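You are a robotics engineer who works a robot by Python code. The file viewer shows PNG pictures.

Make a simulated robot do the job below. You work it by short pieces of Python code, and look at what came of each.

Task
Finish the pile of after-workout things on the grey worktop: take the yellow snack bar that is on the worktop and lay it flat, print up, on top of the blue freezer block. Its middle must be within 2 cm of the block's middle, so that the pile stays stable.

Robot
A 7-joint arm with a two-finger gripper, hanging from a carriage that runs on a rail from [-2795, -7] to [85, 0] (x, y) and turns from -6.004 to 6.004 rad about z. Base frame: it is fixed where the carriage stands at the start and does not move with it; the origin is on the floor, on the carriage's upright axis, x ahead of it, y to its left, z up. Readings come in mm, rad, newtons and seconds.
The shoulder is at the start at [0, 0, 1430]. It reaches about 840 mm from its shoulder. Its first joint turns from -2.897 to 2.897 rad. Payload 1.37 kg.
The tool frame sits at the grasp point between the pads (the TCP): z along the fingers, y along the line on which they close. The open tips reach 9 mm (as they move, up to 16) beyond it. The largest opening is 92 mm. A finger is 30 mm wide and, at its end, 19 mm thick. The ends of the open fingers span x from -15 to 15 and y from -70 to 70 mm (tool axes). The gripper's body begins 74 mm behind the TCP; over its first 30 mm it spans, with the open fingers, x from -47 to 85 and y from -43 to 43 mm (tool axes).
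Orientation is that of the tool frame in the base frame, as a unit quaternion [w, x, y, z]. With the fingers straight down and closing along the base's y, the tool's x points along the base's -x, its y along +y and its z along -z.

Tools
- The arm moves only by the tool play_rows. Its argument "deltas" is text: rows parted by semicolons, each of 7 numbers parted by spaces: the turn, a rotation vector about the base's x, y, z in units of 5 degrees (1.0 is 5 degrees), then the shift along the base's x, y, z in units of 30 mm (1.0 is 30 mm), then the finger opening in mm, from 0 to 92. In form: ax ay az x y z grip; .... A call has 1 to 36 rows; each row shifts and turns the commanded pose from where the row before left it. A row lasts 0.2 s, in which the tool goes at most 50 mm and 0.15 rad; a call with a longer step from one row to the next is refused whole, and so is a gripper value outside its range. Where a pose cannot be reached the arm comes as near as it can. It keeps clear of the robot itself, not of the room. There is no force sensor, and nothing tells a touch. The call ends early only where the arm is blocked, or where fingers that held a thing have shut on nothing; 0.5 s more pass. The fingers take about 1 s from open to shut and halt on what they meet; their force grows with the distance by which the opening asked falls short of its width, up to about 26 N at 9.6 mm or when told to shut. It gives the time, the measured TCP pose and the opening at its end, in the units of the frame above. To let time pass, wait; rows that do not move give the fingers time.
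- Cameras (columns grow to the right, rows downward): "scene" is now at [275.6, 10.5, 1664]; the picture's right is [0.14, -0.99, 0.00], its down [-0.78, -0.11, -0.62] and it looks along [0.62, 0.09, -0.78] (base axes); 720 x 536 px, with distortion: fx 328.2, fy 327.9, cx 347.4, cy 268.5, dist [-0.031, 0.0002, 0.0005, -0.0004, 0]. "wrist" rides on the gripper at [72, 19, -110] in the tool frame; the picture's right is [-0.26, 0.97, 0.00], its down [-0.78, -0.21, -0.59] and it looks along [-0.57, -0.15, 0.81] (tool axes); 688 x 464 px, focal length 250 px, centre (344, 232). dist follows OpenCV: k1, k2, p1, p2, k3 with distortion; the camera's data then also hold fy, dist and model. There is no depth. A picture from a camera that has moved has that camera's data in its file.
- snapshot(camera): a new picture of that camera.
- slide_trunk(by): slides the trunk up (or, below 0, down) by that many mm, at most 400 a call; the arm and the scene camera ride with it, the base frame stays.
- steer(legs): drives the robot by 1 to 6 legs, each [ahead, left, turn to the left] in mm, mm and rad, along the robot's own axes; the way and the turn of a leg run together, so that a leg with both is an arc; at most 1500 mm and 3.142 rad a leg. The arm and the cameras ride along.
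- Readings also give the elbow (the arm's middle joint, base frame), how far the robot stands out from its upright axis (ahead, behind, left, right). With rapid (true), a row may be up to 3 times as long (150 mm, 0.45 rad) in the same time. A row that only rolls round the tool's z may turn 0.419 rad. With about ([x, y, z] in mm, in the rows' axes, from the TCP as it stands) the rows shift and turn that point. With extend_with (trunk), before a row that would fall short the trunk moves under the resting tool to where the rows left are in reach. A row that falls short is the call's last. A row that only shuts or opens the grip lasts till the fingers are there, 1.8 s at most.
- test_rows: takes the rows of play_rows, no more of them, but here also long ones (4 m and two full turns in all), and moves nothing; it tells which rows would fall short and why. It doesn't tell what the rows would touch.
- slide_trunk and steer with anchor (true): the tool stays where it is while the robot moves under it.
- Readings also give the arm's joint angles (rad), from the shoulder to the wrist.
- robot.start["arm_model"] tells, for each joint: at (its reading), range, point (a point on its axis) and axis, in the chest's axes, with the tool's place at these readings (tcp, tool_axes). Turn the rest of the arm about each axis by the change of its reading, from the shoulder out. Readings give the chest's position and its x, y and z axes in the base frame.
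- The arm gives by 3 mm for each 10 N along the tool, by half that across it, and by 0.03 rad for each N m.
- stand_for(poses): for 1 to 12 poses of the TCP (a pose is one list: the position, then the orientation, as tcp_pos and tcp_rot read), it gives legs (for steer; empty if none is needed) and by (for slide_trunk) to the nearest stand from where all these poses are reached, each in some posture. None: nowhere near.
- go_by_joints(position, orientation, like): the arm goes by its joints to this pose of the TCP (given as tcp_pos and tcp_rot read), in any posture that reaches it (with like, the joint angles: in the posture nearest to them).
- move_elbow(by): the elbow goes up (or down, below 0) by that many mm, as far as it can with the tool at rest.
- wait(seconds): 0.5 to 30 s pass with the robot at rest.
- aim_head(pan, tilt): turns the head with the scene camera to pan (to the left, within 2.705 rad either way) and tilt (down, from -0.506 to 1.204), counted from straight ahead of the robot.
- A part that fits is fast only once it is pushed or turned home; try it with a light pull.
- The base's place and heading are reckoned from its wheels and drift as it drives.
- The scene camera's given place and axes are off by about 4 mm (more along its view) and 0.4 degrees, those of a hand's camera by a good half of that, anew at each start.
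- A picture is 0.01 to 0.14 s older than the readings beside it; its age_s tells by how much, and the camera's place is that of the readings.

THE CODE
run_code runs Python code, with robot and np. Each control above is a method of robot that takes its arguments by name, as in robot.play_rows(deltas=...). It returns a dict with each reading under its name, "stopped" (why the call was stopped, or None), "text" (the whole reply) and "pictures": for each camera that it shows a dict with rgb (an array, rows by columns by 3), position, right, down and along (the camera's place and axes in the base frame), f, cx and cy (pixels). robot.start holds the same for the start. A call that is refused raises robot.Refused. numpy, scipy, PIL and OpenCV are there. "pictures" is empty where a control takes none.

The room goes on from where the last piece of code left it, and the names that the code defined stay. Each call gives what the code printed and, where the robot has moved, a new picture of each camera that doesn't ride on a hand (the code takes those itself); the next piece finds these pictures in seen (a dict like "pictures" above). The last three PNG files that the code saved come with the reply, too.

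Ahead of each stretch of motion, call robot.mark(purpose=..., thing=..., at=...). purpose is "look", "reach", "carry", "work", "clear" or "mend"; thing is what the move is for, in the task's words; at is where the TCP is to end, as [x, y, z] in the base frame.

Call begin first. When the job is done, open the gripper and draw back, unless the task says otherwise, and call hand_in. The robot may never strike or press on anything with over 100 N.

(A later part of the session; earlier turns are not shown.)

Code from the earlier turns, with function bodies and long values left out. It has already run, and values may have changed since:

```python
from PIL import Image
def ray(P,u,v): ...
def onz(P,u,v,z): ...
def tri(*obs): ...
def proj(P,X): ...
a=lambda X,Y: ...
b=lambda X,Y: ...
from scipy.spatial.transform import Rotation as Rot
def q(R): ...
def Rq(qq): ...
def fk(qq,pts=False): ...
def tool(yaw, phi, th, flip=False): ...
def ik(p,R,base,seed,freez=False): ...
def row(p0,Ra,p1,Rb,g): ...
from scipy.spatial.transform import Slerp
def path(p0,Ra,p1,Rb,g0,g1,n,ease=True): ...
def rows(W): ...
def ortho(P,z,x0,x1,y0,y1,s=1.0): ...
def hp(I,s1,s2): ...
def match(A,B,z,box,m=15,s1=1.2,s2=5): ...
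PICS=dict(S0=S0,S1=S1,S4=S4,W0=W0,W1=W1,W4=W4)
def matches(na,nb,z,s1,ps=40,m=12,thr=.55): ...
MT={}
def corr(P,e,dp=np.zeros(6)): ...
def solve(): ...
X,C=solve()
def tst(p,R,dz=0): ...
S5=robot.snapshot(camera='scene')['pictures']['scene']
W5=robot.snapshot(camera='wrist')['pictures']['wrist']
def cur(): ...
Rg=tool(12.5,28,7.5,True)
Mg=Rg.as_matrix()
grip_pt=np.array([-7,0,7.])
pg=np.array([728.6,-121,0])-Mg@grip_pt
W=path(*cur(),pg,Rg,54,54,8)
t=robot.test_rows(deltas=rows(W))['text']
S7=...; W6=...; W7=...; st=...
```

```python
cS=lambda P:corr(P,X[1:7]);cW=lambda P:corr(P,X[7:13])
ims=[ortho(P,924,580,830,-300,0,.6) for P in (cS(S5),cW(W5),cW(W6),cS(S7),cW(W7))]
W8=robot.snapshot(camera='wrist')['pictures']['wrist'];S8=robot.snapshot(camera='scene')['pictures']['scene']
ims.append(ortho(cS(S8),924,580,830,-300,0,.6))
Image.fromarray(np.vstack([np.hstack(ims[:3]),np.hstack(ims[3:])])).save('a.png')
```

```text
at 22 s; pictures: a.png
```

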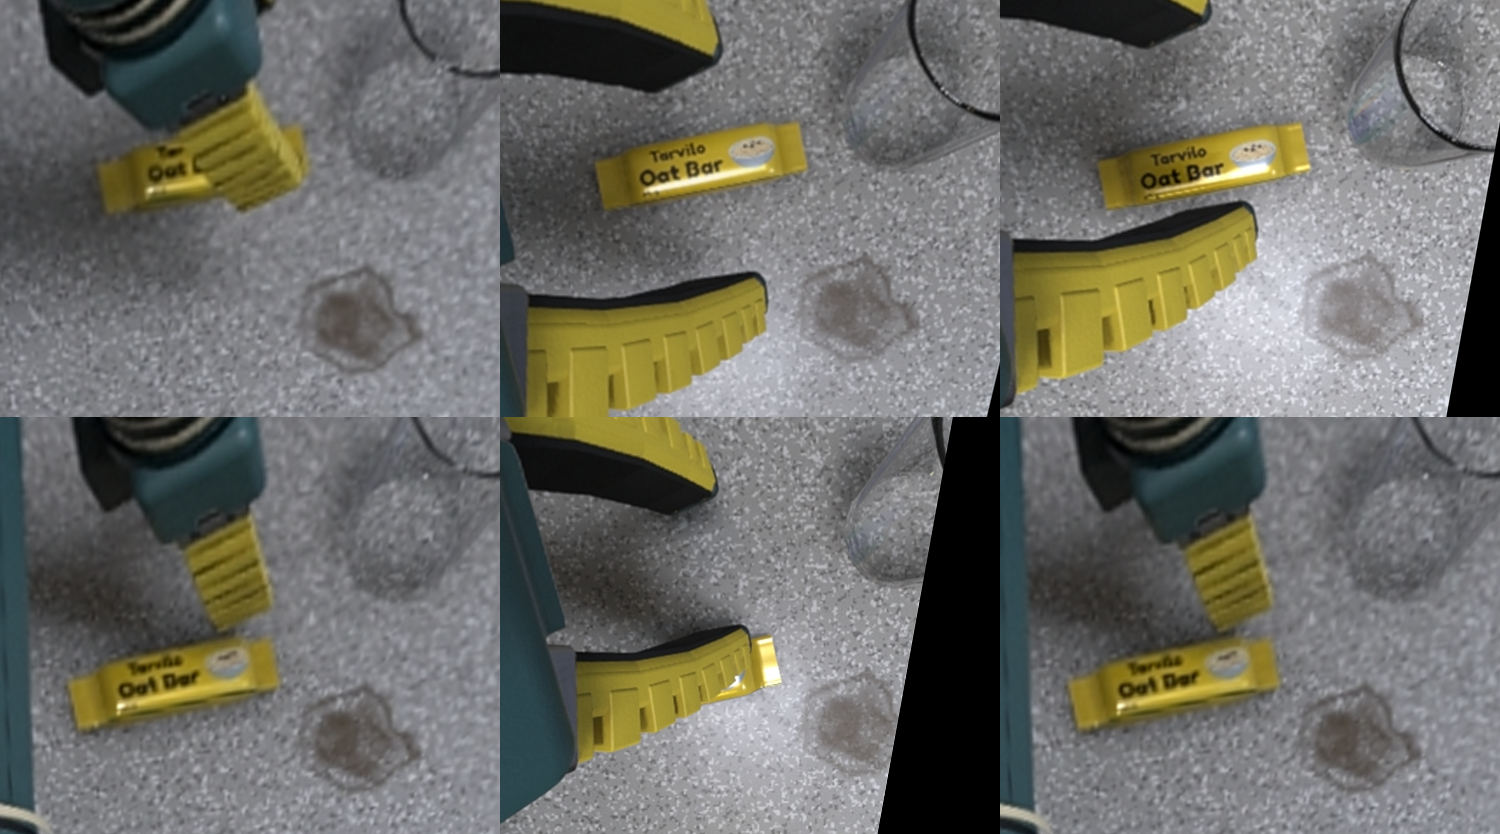

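```python
PICS.update(S7=S7,W6=W6,W7=W7)
for pr,s1 in [(('W4','W6'),1.0),(('W6','W7'),1.0),(('W4','W7'),1.0),(('S7','W7'),1.5),(('S7','W4'),1.5),(('S1','S7'),1.8),(('W1','W6'),1.5),(('W1','S7'),1.5)]:
    MT[pr]=matches(*pr,916,s1);print(pr,len(MT[pr]))
X,C=solve()
zt=X[0]
Image.fromarray(np.vstack([ortho(C[n],zt+10,620,720,-190,-20,.2) for n in ('S7','W7')])).save('a.png')
ims=[np.hstack([ortho(C[n],z,660,790,20,240,.4) for n in ('S1','S7','W1')]) for z in (zt+80,zt+85,zt+90)]
Image.fromarray(np.vstack(ims)).save('b.png')
for n in ('S0','S1'): print(n,match(C[n],C['W6'],935,(728,750,-160,-85),m=6,s1=1,s2=4))
print(match(C['W4'],C['W6'],935,(728,745,-160,-85),m=6,s1=.5,s2=3))
```

```text
('W4', 'W6') 255
('W6', 'W7') 197
('W4', 'W7') 211
('S7', 'W7') 76
('S7', 'W4') 145
('S1', 'S7') 460
('W1', 'W6') 11
('W1', 'S7') 78
z 913.8 +- 2.0 med 0.16 S [ 0.5623  0.7994 -2.3029 -0.0054 -0.0015 -0.0026] W [-0.3294  1.1801  0.6466 -0.0013  0.0003 -0.0014]
[[-0.1294 -0.0173 -0.2447 -0.     -0.     -0.    ]
 [-0.4145 -0.1776 -0.1426  0.0001 -0.0003  0.0001]
 [ 0.2263  0.0918  0.0275 -0.0001  0.0004 -0.0001]
 [-0.7718  0.0336  0.0206  0.0009  0.0011 -0.0012]
 [-0.0285  0.0359  0.1304 -0.001  -0.0014  0.0001]
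 [ 0.815  -0.0266 -0.6608 -0.0007  0.0002  0.0002]
 [ 0.1668  0.0745  0.3626  0.0001  0.      0.0001]
 [-0.1576 -0.0004  0.2682 -0.0005  0.0015  0.0004]
 [-0.4632 -0.0139  0.2388  0.0009 -0.0014  0.0003]]
S0 (0.59, (array([ 739. , -122.5,  934.8]), [0.0, 0.0]))
S1 (0.6, (array([ 739. , -122.5,  934.9]), [0.0, 0.0]))
(0.82, (array([ 736.5, -122.5,  935. ]), [0.0, 0.0]))
at 22 s; pictures: a.png, b.png
```

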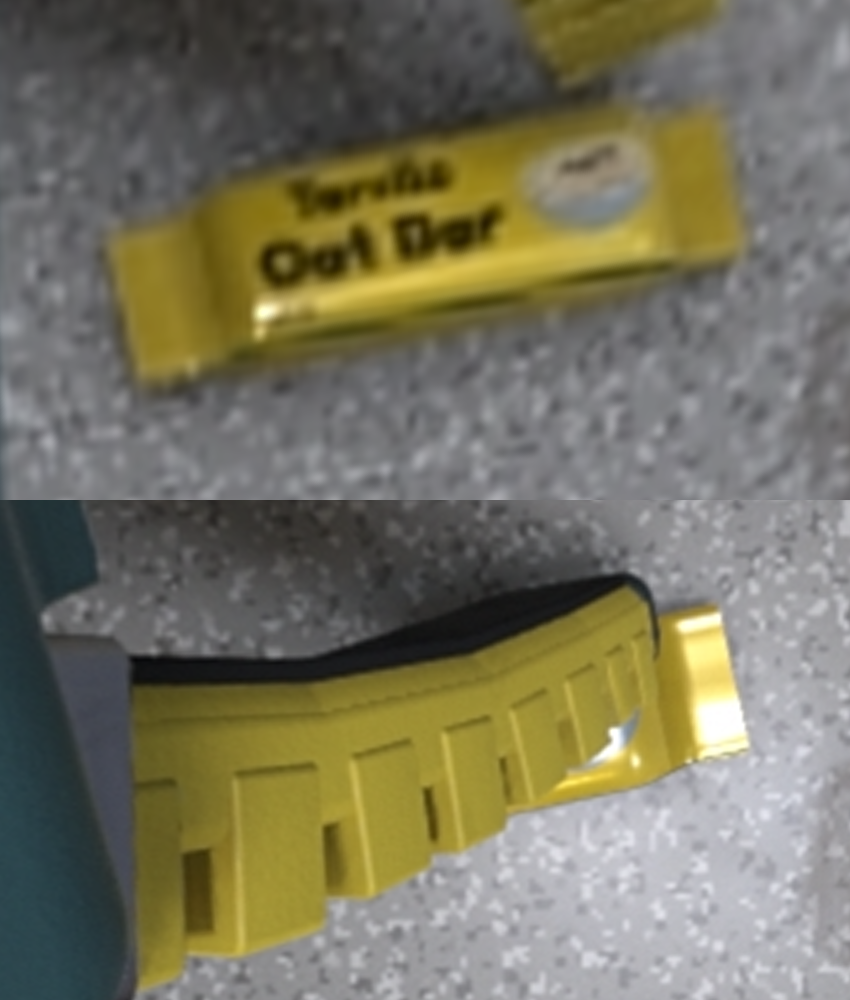

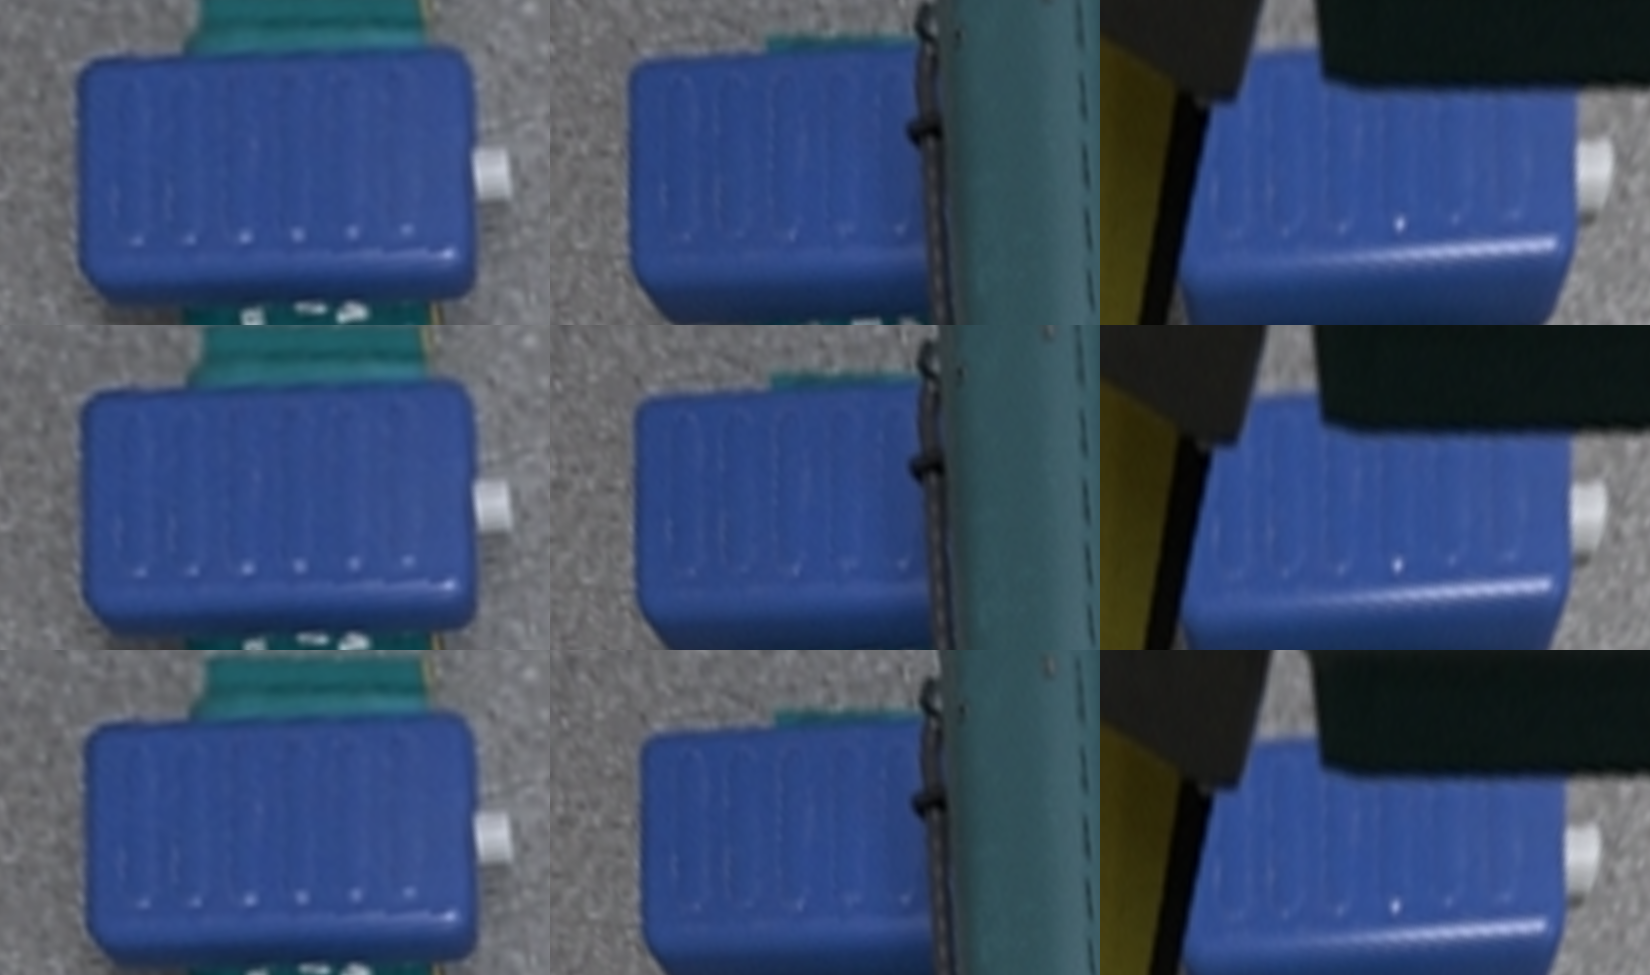

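```python
Rg=tool(12.3,26,4,True);Mg=Rg.as_matrix()
bar=np.array([671.2,-105.8,924.4])
pg=bar-Mg@np.array([-8,0,10.]);pg[2]=937.5
p0,Ra=cur()
def bez(Ps,t):
    Ps=[np.array(p,float) for p in Ps]
    while len(Ps)>1: Ps=[(1-t)*Ps[i]+t*Ps[i+1] for i in range(len(Ps)-1)]
    return Ps[0]
sl=Slerp([0,1],Rot.concatenate([Ra,Rg]))
W=[(bez([p0,[690,-113,978],[pg[0],pg[1],980],[pg[0],pg[1],960]],t),sl(t),54.5) for t in np.linspace(0,1,7)]
W+=[(np.r_[pg[:2],z],Rg,54.5) for z in (951,944,940,937.5)]
t=robot.test_rows(deltas=rows(W))['text'];print(t,pg)
if t.startswith('every'):
    robot.mark(purpose='reach',thing='yellow snack bar',at=pg.round().tolist())
    st=robot.play_rows(deltas=rows(W));print(st['text'])
def look():
    S=robot.snapshot(camera='scene')['pictures']['scene'];Wp=robot.snapshot(camera='wrist')['pictures']['wrist']
    Image.fromarray(S['rgb'][130:400,170:560]).resize((1560,1080),Image.BICUBIC).save('a.png')
    Image.fromarray(Wp['rgb']).resize((1376,928),Image.BICUBIC).save('b.png')
    return S,Wp
S9,W9=look()
```

```text
every row is in reach [ 670.94630606 -108.72789354  937.5       ]
time: 23.8
tcp_pos: [670.4, -107.9, 937.2]
tcp_rot: [0.117, 0.753, -0.617, 0.195]
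opening: 54.5
joint angles: [-0.066, 0.785, 0.517, 0.545, -0.443, -1.7, -1.791]
elbow: [351.1, 20.1, 1066.3]
joints allow a turn about the tool's z of: [4.712, -1.222]
trunk travel left (down, up): [-222.0, 438.0]
robot x, y, heading: [80.9, 1.7, 0.002]
stands out: [637.0, 94.0, 121.0, 151.0]
chest position: [82.3, 0.6, 1183.5]
chest axes: [[1.0, 0.0019, 0.0], [-0.0019, 1.0, 0.0], [0.0, 0.0, 1.0]]
head pan, tilt: [0.138, 0.901]
at 24 s; pictures: scene, a.png, b.png
```

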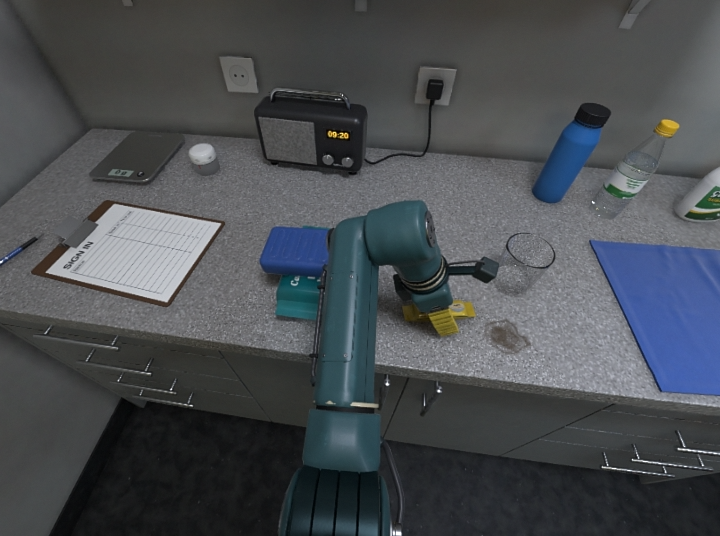

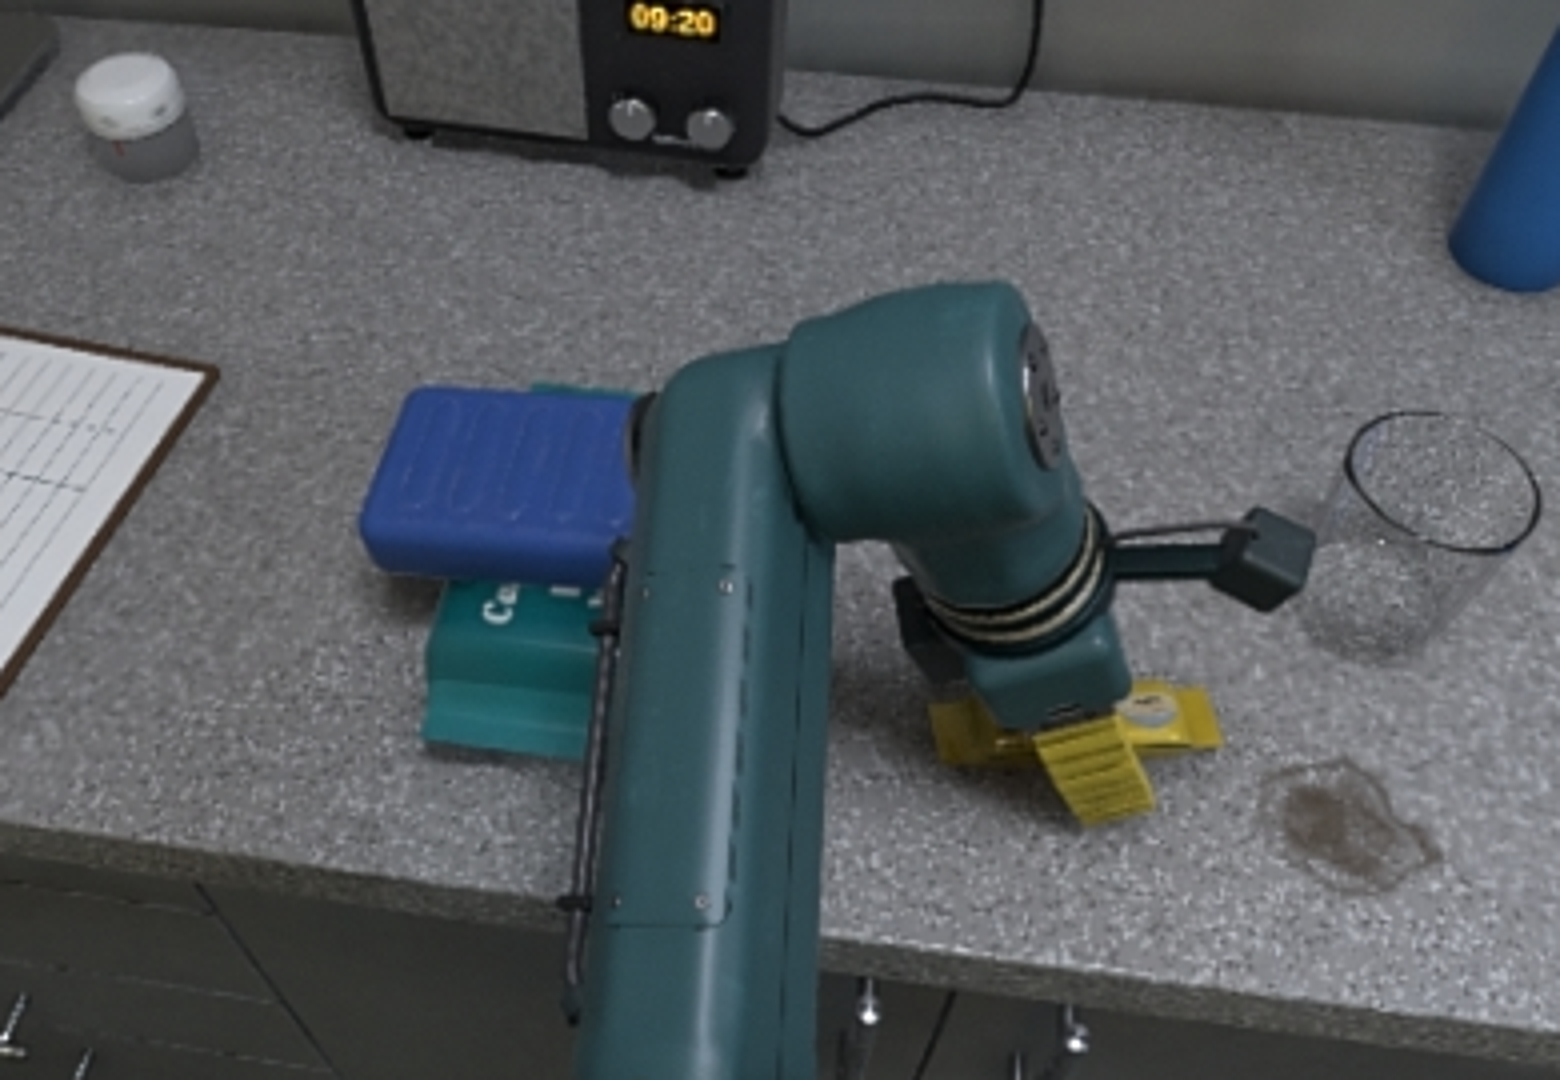

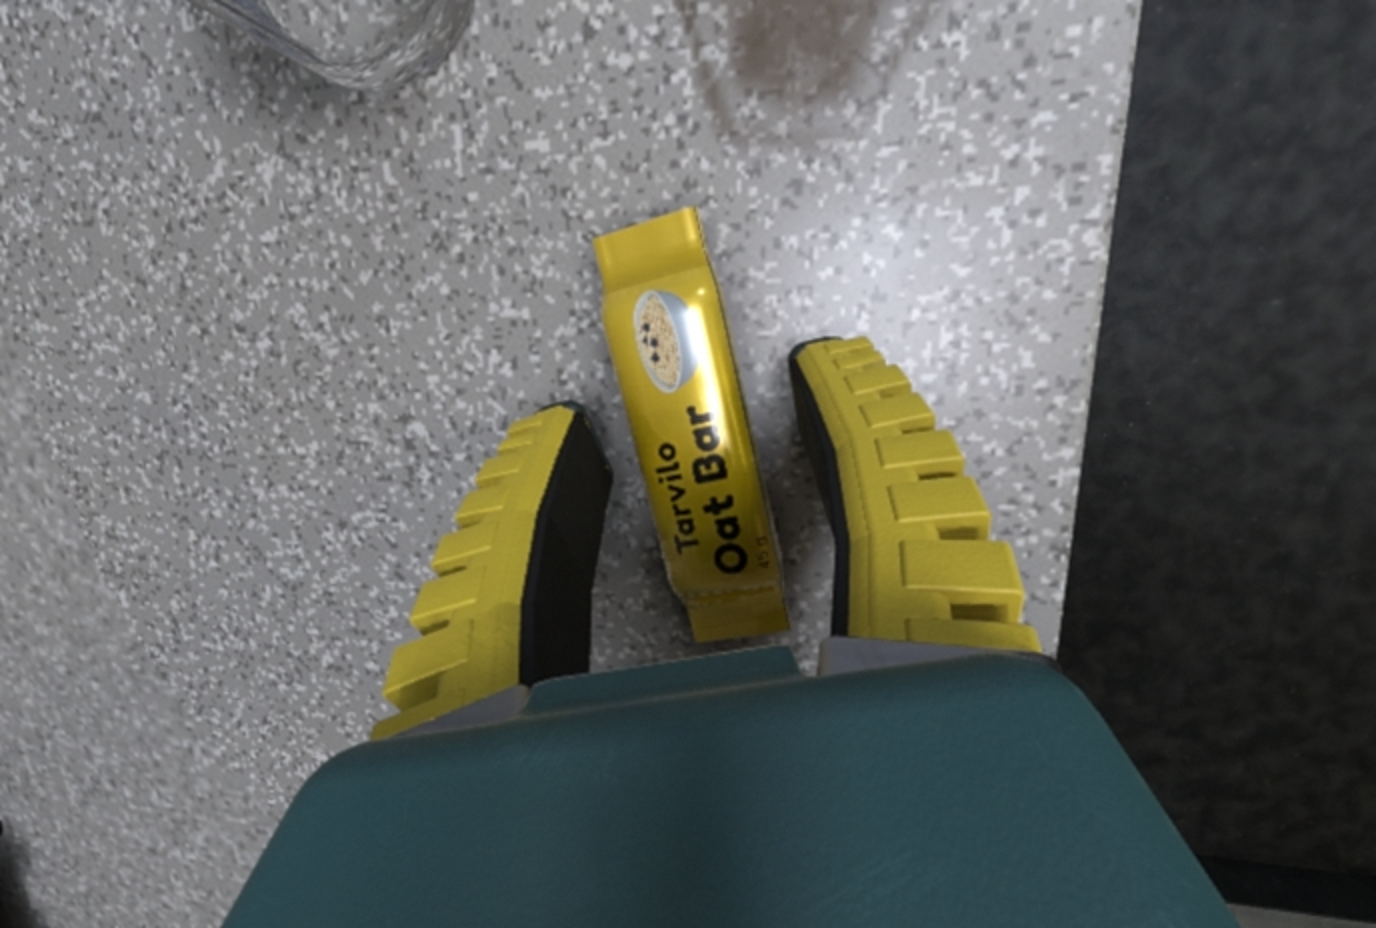

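```python
G=22.5
st=robot.play_rows(deltas=f'0 0 0 0 0 0 {G}');print(st['text'])
S10,W10=look();st10=st
# test the carry
for yaw,th in [(30,7),(34,7),(38,6),(42,4)]:
    Rp=tool(yaw,26,th,True)
    off=Rq(st['tcp_rot']).inv().apply(bar-st['tcp_pos'])
    pp=np.array([723,126,1012.])-Rp.apply(off)
    print(yaw,th,pp.round(1),[np.linalg.norm(pp+[0,0,h]-223*Rp.as_matrix()[:,2]-st['chest position']).round(1) for h in (0,25,50)])
```

```text
time: 24.6
tcp_pos: [669.6, -108.7, 936.0]
tcp_rot: [0.117, 0.753, -0.617, 0.196]
opening: 28.0
joint angles: [-0.068, 0.785, 0.518, 0.545, -0.443, -1.702, -1.791]
elbow: [351.1, 20.1, 1066.3]
joints allow a turn about the tool's z of: [4.712, -1.222]
trunk travel left (down, up): [-222.0, 438.0]
robot x, y, heading: [80.9, 1.7, 0.002]
stands out: [626.0, 94.0, 121.0, 150.0]
chest position: [82.3, 0.6, 1183.5]
chest axes: [[1.0, 0.0019, 0.0], [-0.0019, 1.0, 0.0], [0.0, 0.0, 1.0]]
head pan, tilt: [0.138, 0.901]
30 7 [ 721.8  122.4 1023.5] [np.float64(603.0), np.float64(605.1), np.float64(608.2)]
34 7 [ 722.1  122.3 1023.5] [np.float64(596.9), np.float64(599.1), np.float64(602.3)]
38 6 [ 722.5  122.4 1023.5] [np.float64(594.7), np.float64(596.8), np.float64(600.1)]
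42 4 [ 723.   122.6 1023.6] [np.float64(595.9), np.float64(598.1), np.float64(601.3)]
at 25 s; pictures: scene, a.png, b.png
```

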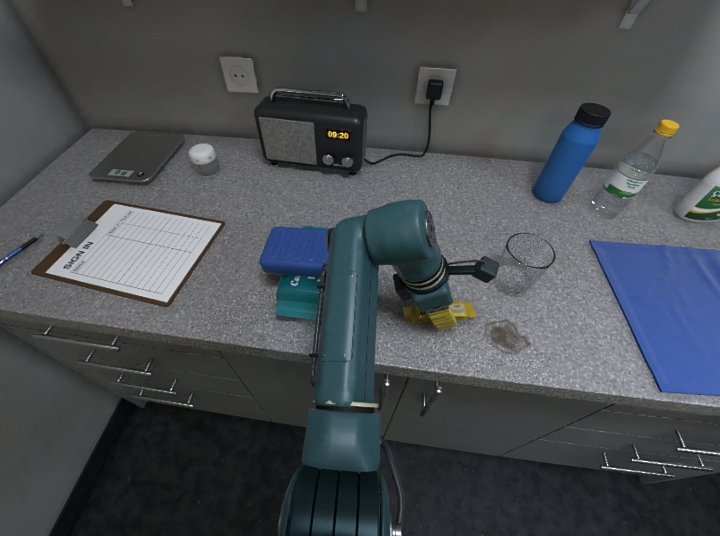

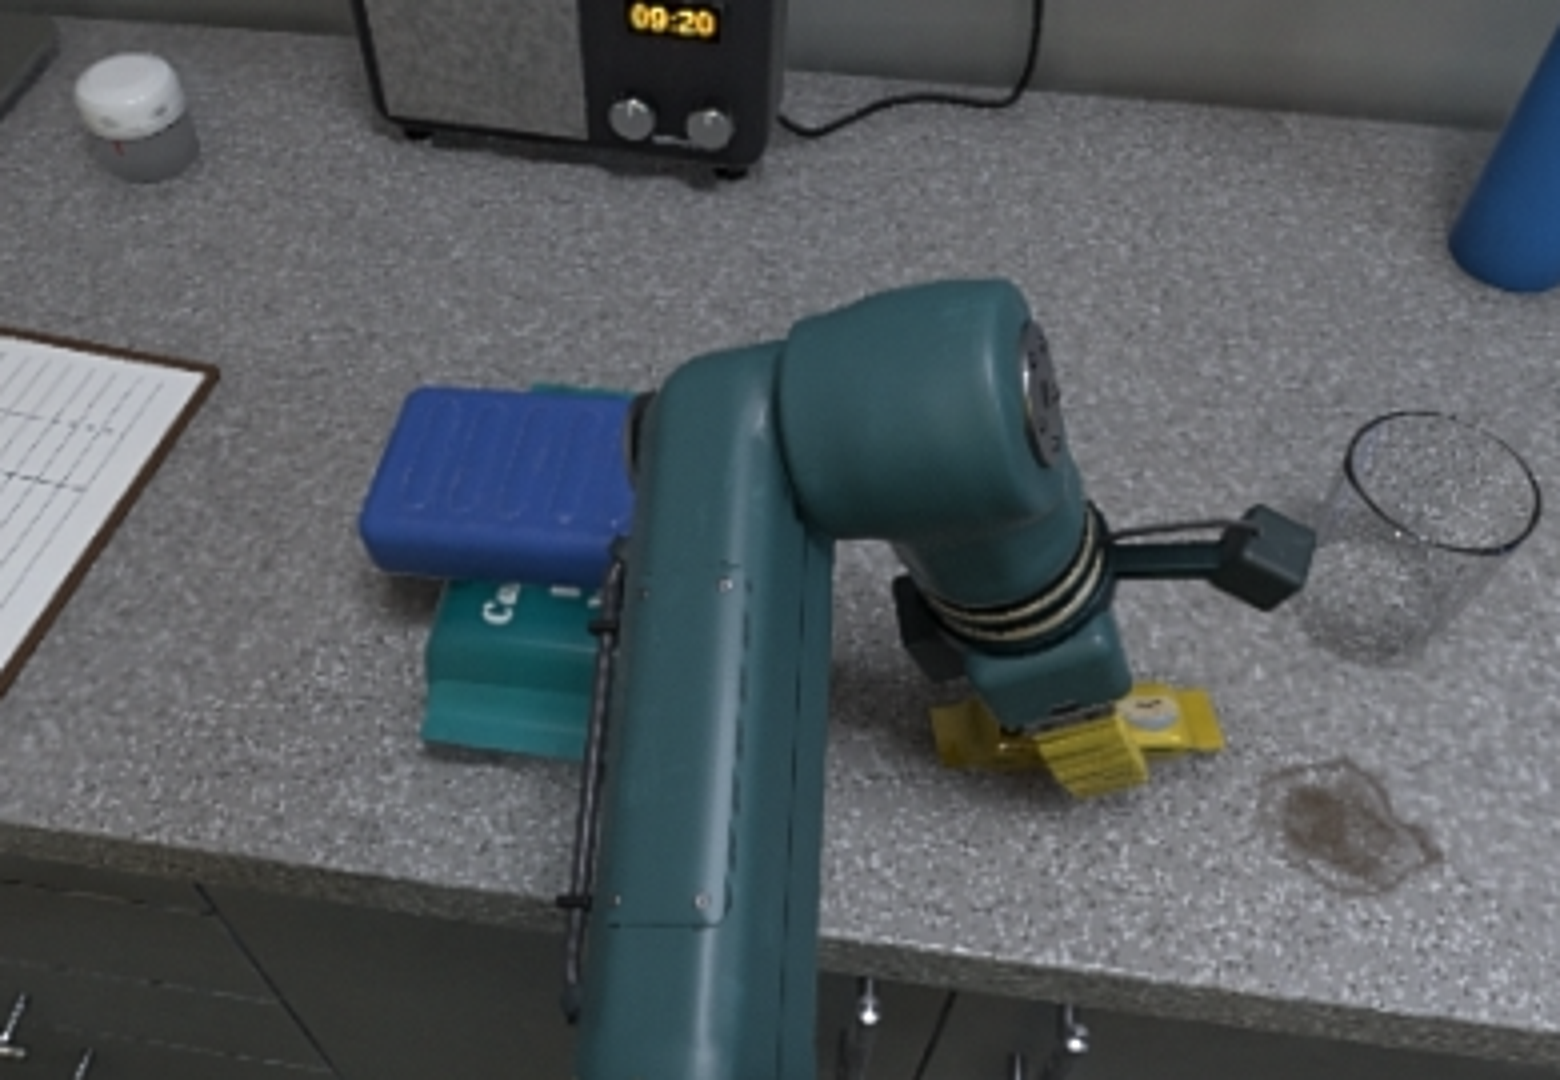

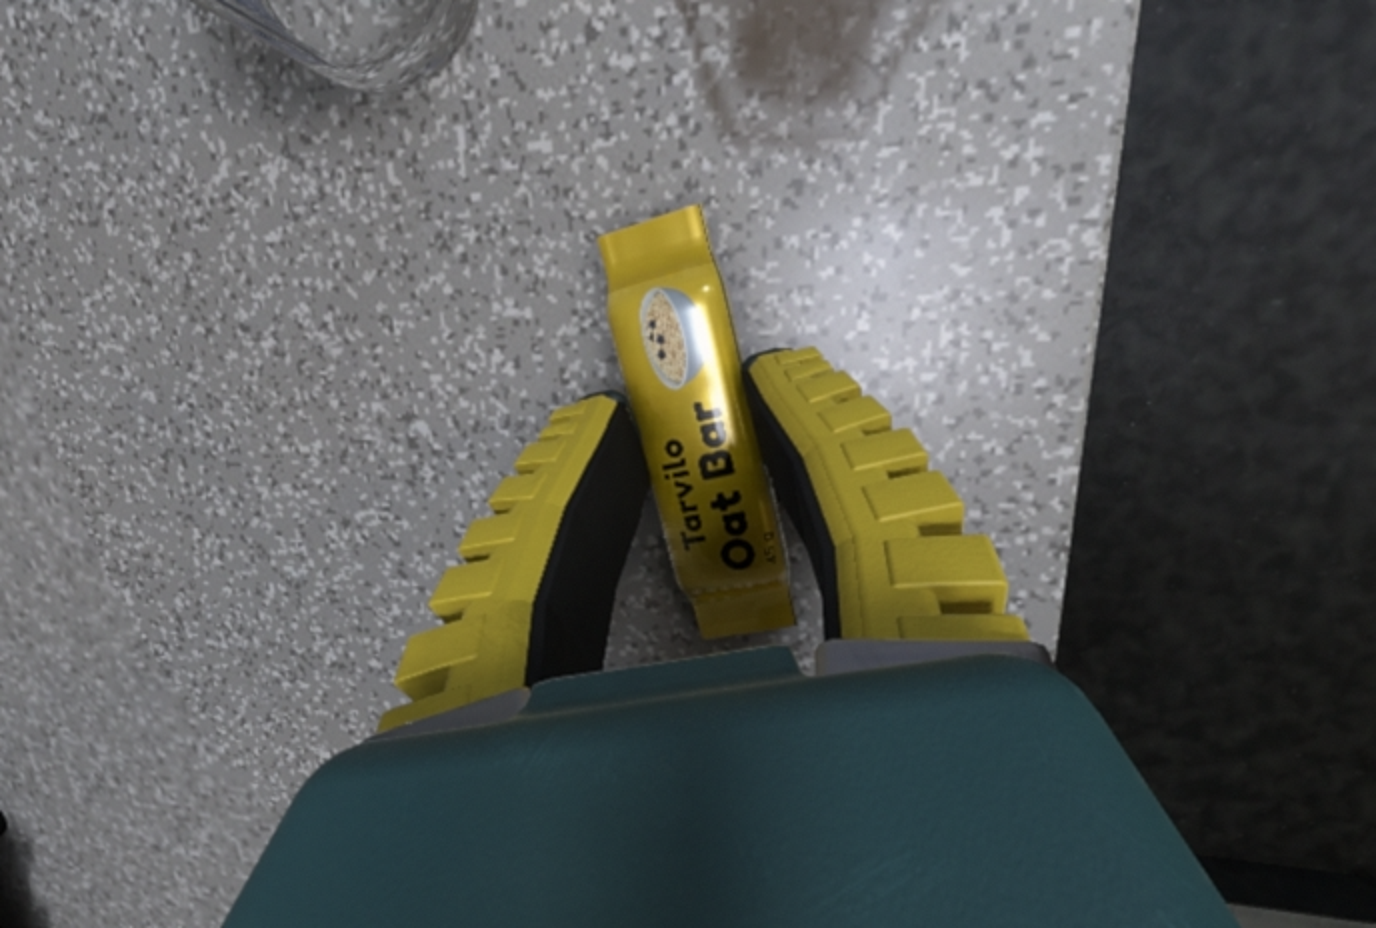

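```python
Rp=tool(34,26,6.5,True)
pp=np.array([722.5,122.5,1024.])
p0=pg.copy();phv=pp+[0,0,24]
sl=Slerp([0,1],Rot.concatenate([Rg,Rp]))
s=np.linspace(0,1,17);s=.4*s+.6*(3*s**2-2*s**3)
W=[(bez([p0,p0+[0,0,70],[675,-105,1110],[718,90,1062],phv],t),sl(np.clip((t-.15)/.85,0,1)),G) for t in s]
print(np.array([w[0] for w in W]).round())
t=robot.test_rows(deltas=rows(W))['text'];print(t)
if t.startswith('every'):
    robot.mark(purpose='carry',thing='yellow snack bar',at=pp.round().tolist())
    st=robot.play_rows(deltas=rows(W));print(st['text'])
    S11,W11=look()
```

```text
[[ 671. -109.  938.]
 [ 671. -109.  947.]
 [ 671. -108.  960.]
 [ 672. -107.  976.]
 [ 673. -103.  994.]
 [ 675.  -96. 1013.]
 [ 678.  -84. 1031.]
 [ 682.  -66. 1047.]
 [ 687.  -43. 1058.]
 [ 694.  -16. 1064.]
 [ 700.   14. 1067.]
 [ 707.   44. 1065.]
 [ 712.   70. 1062.]
 [ 717.   92. 1057.]
 [ 720.  108. 1053.]
 [ 722.  117. 1050.]
 [ 722.  122. 1048.]]
every row is in reach
time: 28.3
tcp_pos: [720.9, 122.1, 1048.4]
tcp_rot: [0.055, 0.854, -0.468, 0.223]
opening: 27.7
joint angles: [-0.414, 1.386, 0.183, 0.234, -0.424, -1.606, -1.778]
elbow: [366.1, 125.6, 1190.8]
joints allow a turn about the tool's z of: [4.712, -1.222]
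trunk travel left (down, up): [-222.0, 438.0]
robot x, y, heading: [80.9, 1.7, 0.002]
stands out: [678.0, 94.0, 293.0, 109.0]
chest position: [82.5, 0.7, 1183.5]
chest axes: [[1.0, 0.0019, 0.0001], [-0.0019, 1.0, 0.0001], [-0.0001, -0.0001, 1.0]]
head pan, tilt: [0.138, 0.901]
at 28 s; pictures: scene, a.png, b.png
```

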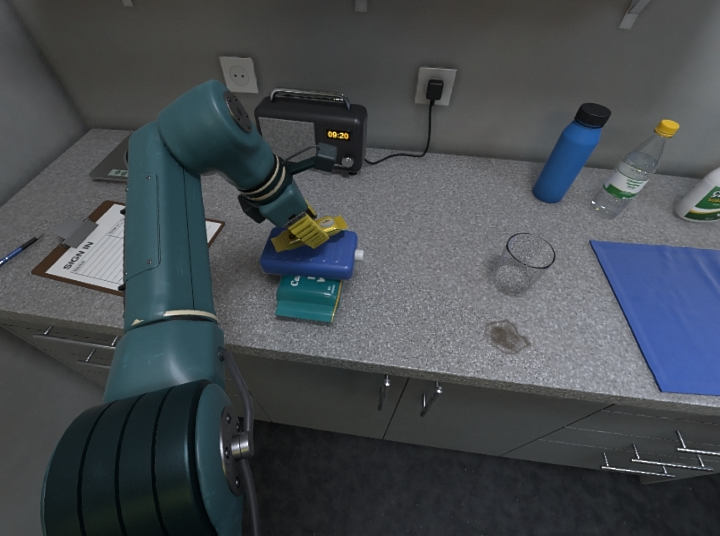

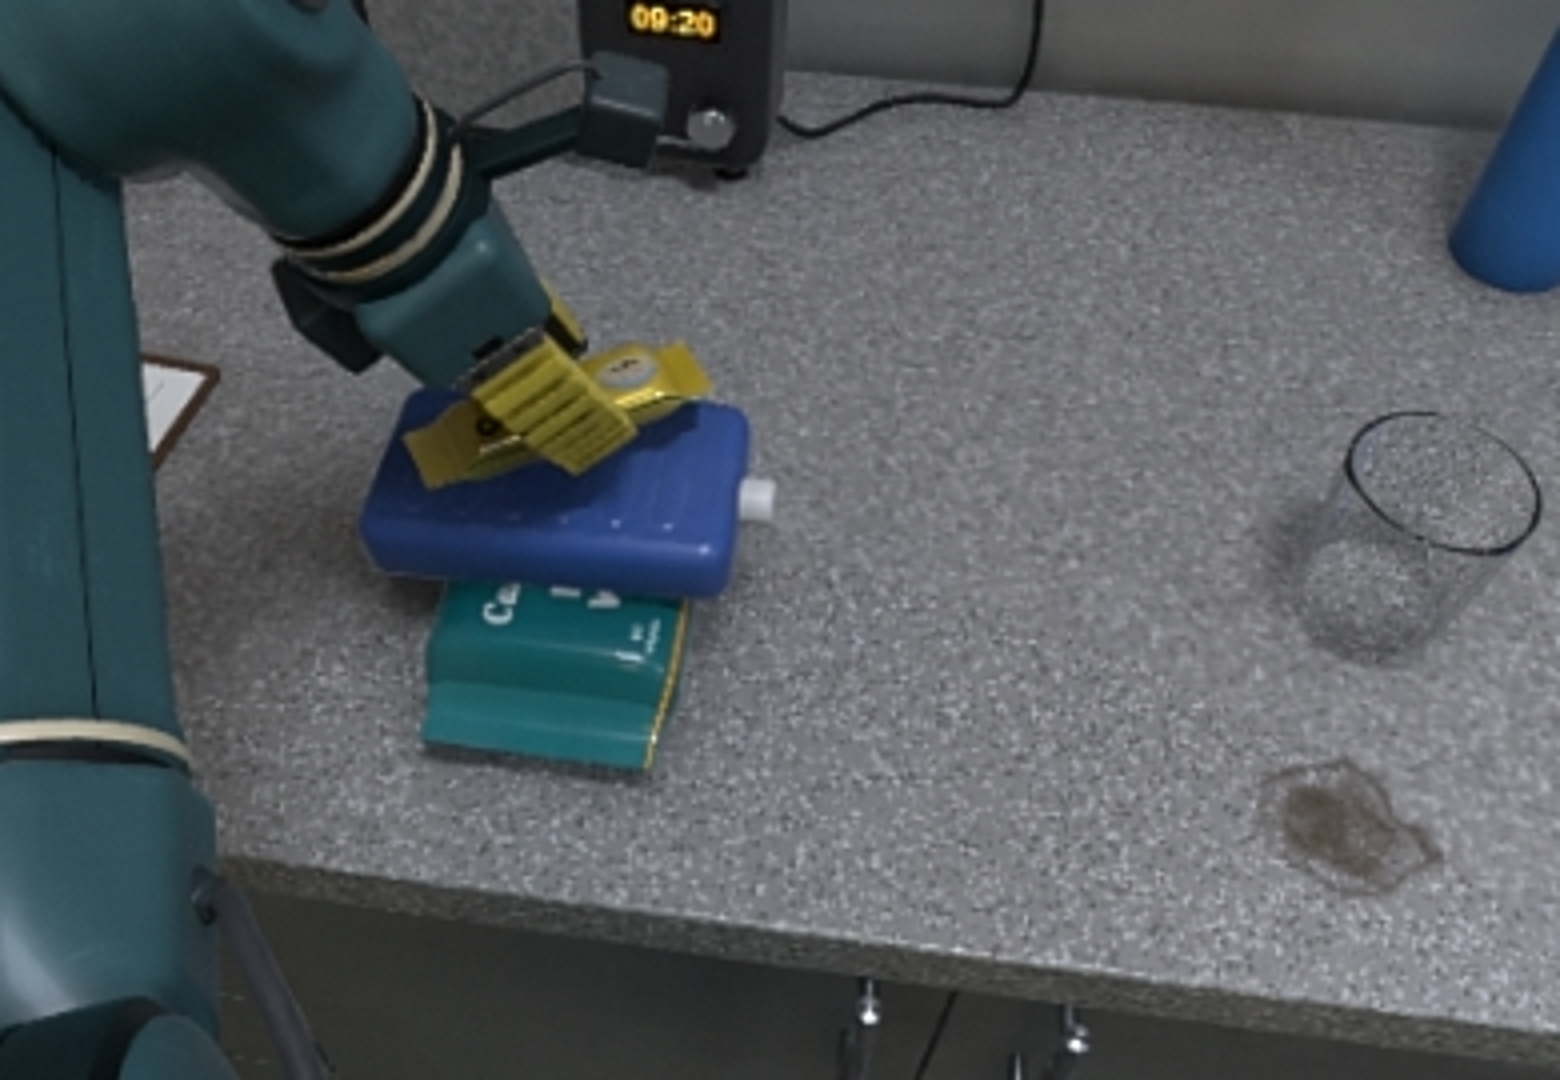

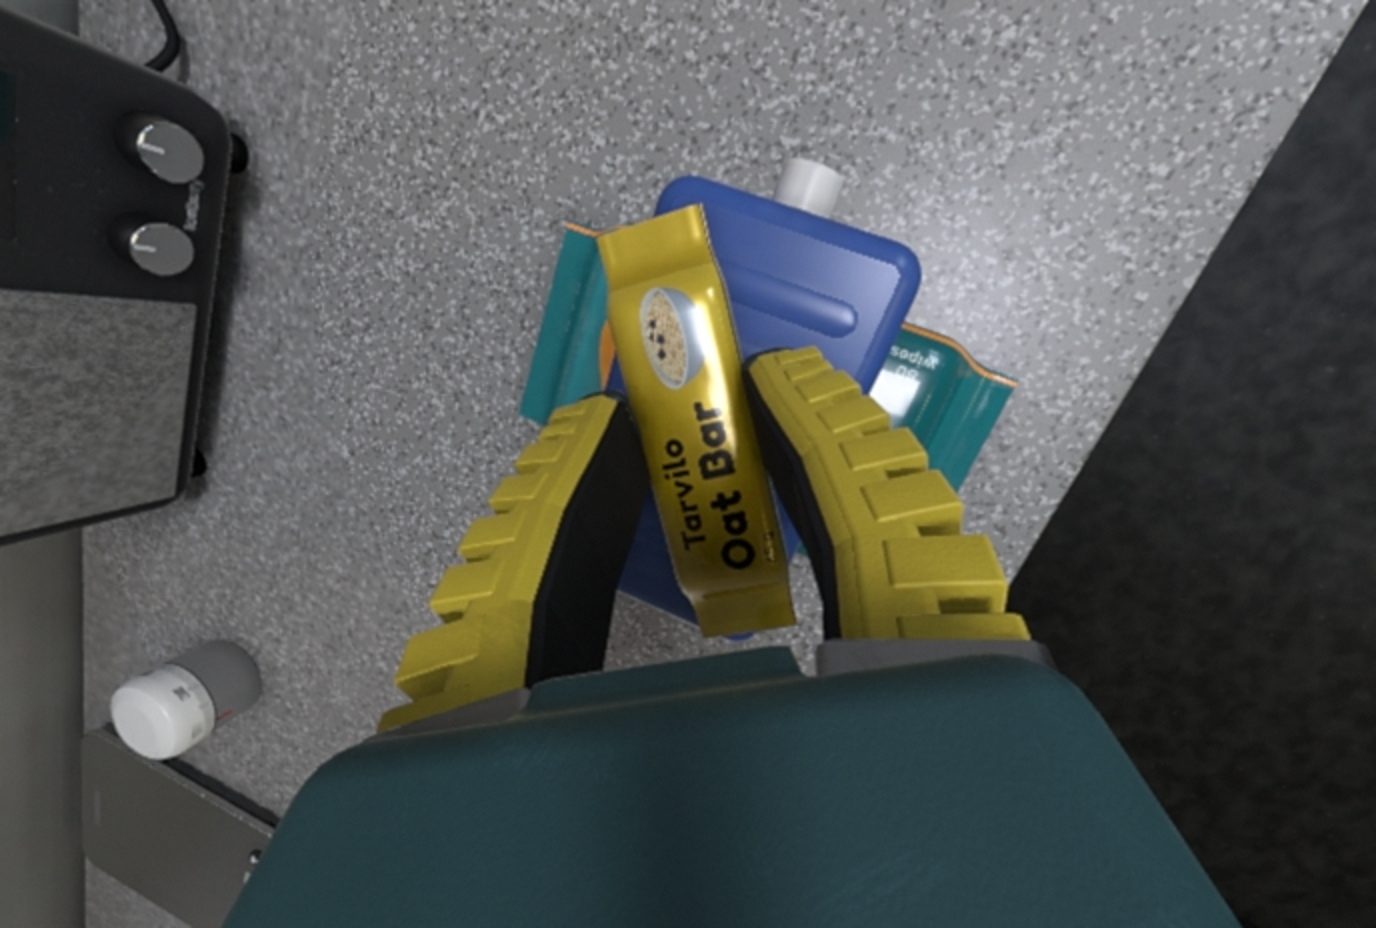

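```python
PICS.update(S11=S11,W11=W11,W9=W9)
for pr,s1 in [(('S11','W11'),1.5),(('S11','S7'),1.8),(('W11','W7'),1.0),(('W11','W4'),1.0),(('W9','W7'),1.0),(('W9','W11'),1.0),(('W1','W11'),1.2)]:
    MT[pr]=matches(*pr,914,s1);print(pr,len(MT[pr]))
X,C=solve();zt=X[0]
ims=[np.hstack([ortho(C[n],z,665,785,20,230,.4) for n in ('S11','W11','W1')]) for z in (994,999,1004)]
I=np.vstack(ims).astype(float);Image.fromarray(np.clip(I*1.4,0,255).astype('u1')).save('b.png')
c=lambda X_,Y:((X_+.5)/4-.5+170,(Y+.5)/4-.5+130)
cs=[tri((C['S11'],*c(*p)),(C['W11'],*b(*w))) for p,w in [((402,435),(703,637)),((429,489),(795,625)),((683,341),(597,237)),((715,388),(702,205))]]
print(cs,np.mean([k[0] for k in cs],0))
```

```text
('S11', 'W11') 90
('S11', 'S7') 460
('W11', 'W7') 12
('W11', 'W4') 17
('W9', 'W7') 76
('W9', 'W11') 36
('W1', 'W11') 21
z 914.3 +- 1.8 med 0.15 S [ 0.2059  0.2808 -2.6973 -0.0059 -0.0013 -0.0026] W [-0.2891  1.4595  0.0832 -0.001   0.0002 -0.0011]
[[-0.1013 -0.0369 -0.3135 -0.     -0.     -0.    ]
 [-0.374  -0.1841 -0.2337  0.0001 -0.0003  0.0001]
 [ 0.2392  0.0713 -0.0594 -0.0001  0.0004 -0.0001]
 [-0.7877  0.1161  0.0017  0.0008  0.0011 -0.0009]
 [-0.062   0.0885  0.0995 -0.0011 -0.0014  0.0004]
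 [ 0.8192 -0.0422 -0.7404 -0.0007  0.0005  0.0006]
 [ 0.0157 -0.0117  0.2558  0.0001 -0.0001  0.0001]
 [-0.173   0.0645  0.1523 -0.0005  0.0017  0.0008]
 [-0.5068  0.0177  0.1393  0.0009 -0.0013  0.0007]
 [ 0.1037  0.1485  0.3612 -0.0001  0.0002 -0.    ]
 [-0.6343  0.0132  0.687  -0.0002 -0.0003 -0.0006]
 [ 0.7146 -0.245  -0.35    0.0001 -0.0004 -0.0015]]
[(array([ 698.3,  185.2, 1035.3]), [0.2, 0.2]), (array([ 673.9,  168.1, 1033.4]), [0.6, 0.6]), (array([ 768.8,   82.3, 1035.3]), [0.3, 0.3]), (array([ 743.4,   65.3, 1034.1]), [0.8, 0.8])] [ 721.1    125.225 1034.525]
at 28 s; pictures: b.png
```

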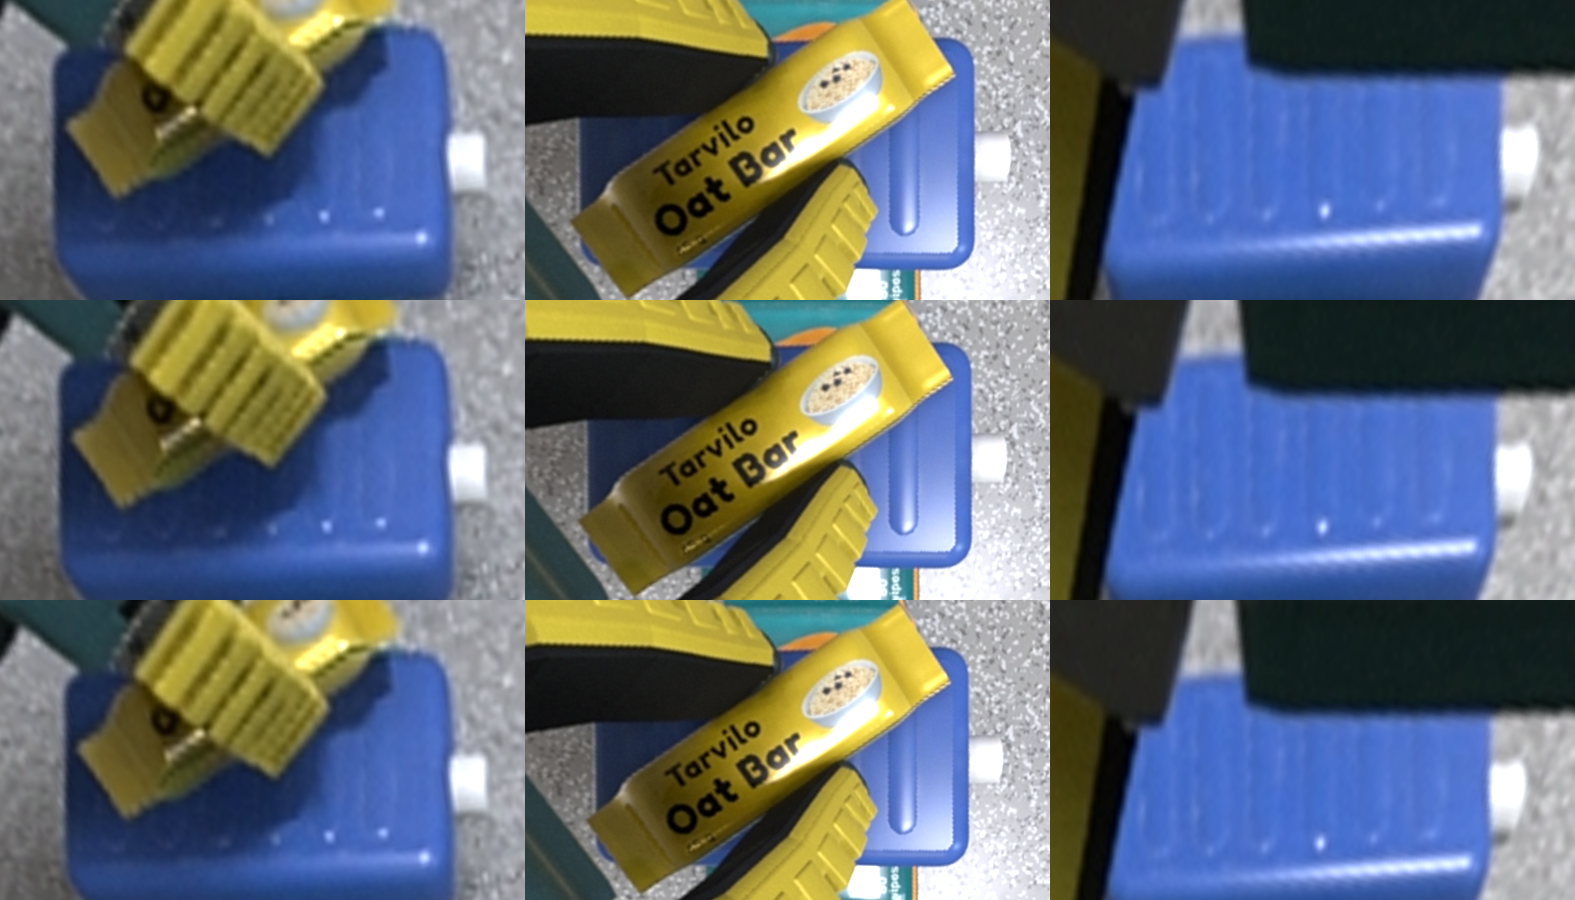

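```python
pp=np.array([724,124.3,1024.5])
W=[(phv+(pp-phv)*t,Rp,G) for t in (0,.25,.52,.74,.88,.96,1)]
t=robot.test_rows(deltas=rows(W))['text'];print(t)
if t.startswith('every'):
    robot.mark(purpose='carry',thing='yellow snack bar',at=pp.round().tolist())
    st=robot.play_rows(deltas=rows(W));print(st['text'])
    S12,W12=look()
```

```text
every row is in reach
time: 29.8
tcp_pos: [722.8, 124.0, 1026.0]
tcp_rot: [0.056, 0.854, -0.467, 0.223]
opening: 27.7
joint angles: [-0.417, 1.34, 0.187, 0.246, -0.426, -1.58, -1.765]
elbow: [362.8, 122.1, 1177.3]
joints allow a turn about the tool's z of: [4.712, -1.222]
trunk travel left (down, up): [-222.0, 438.0]
robot x, y, heading: [80.9, 1.7, 0.002]
stands out: [678.0, 94.0, 294.0, 109.0]
chest position: [82.2, 0.6, 1183.5]
chest axes: [[1.0, 0.0019, -0.0001], [-0.0019, 1.0, 0.0], [0.0001, 0.0, 1.0]]
head pan, tilt: [0.138, 0.901]
at 30 s; pictures: scene, a.png, b.png
```

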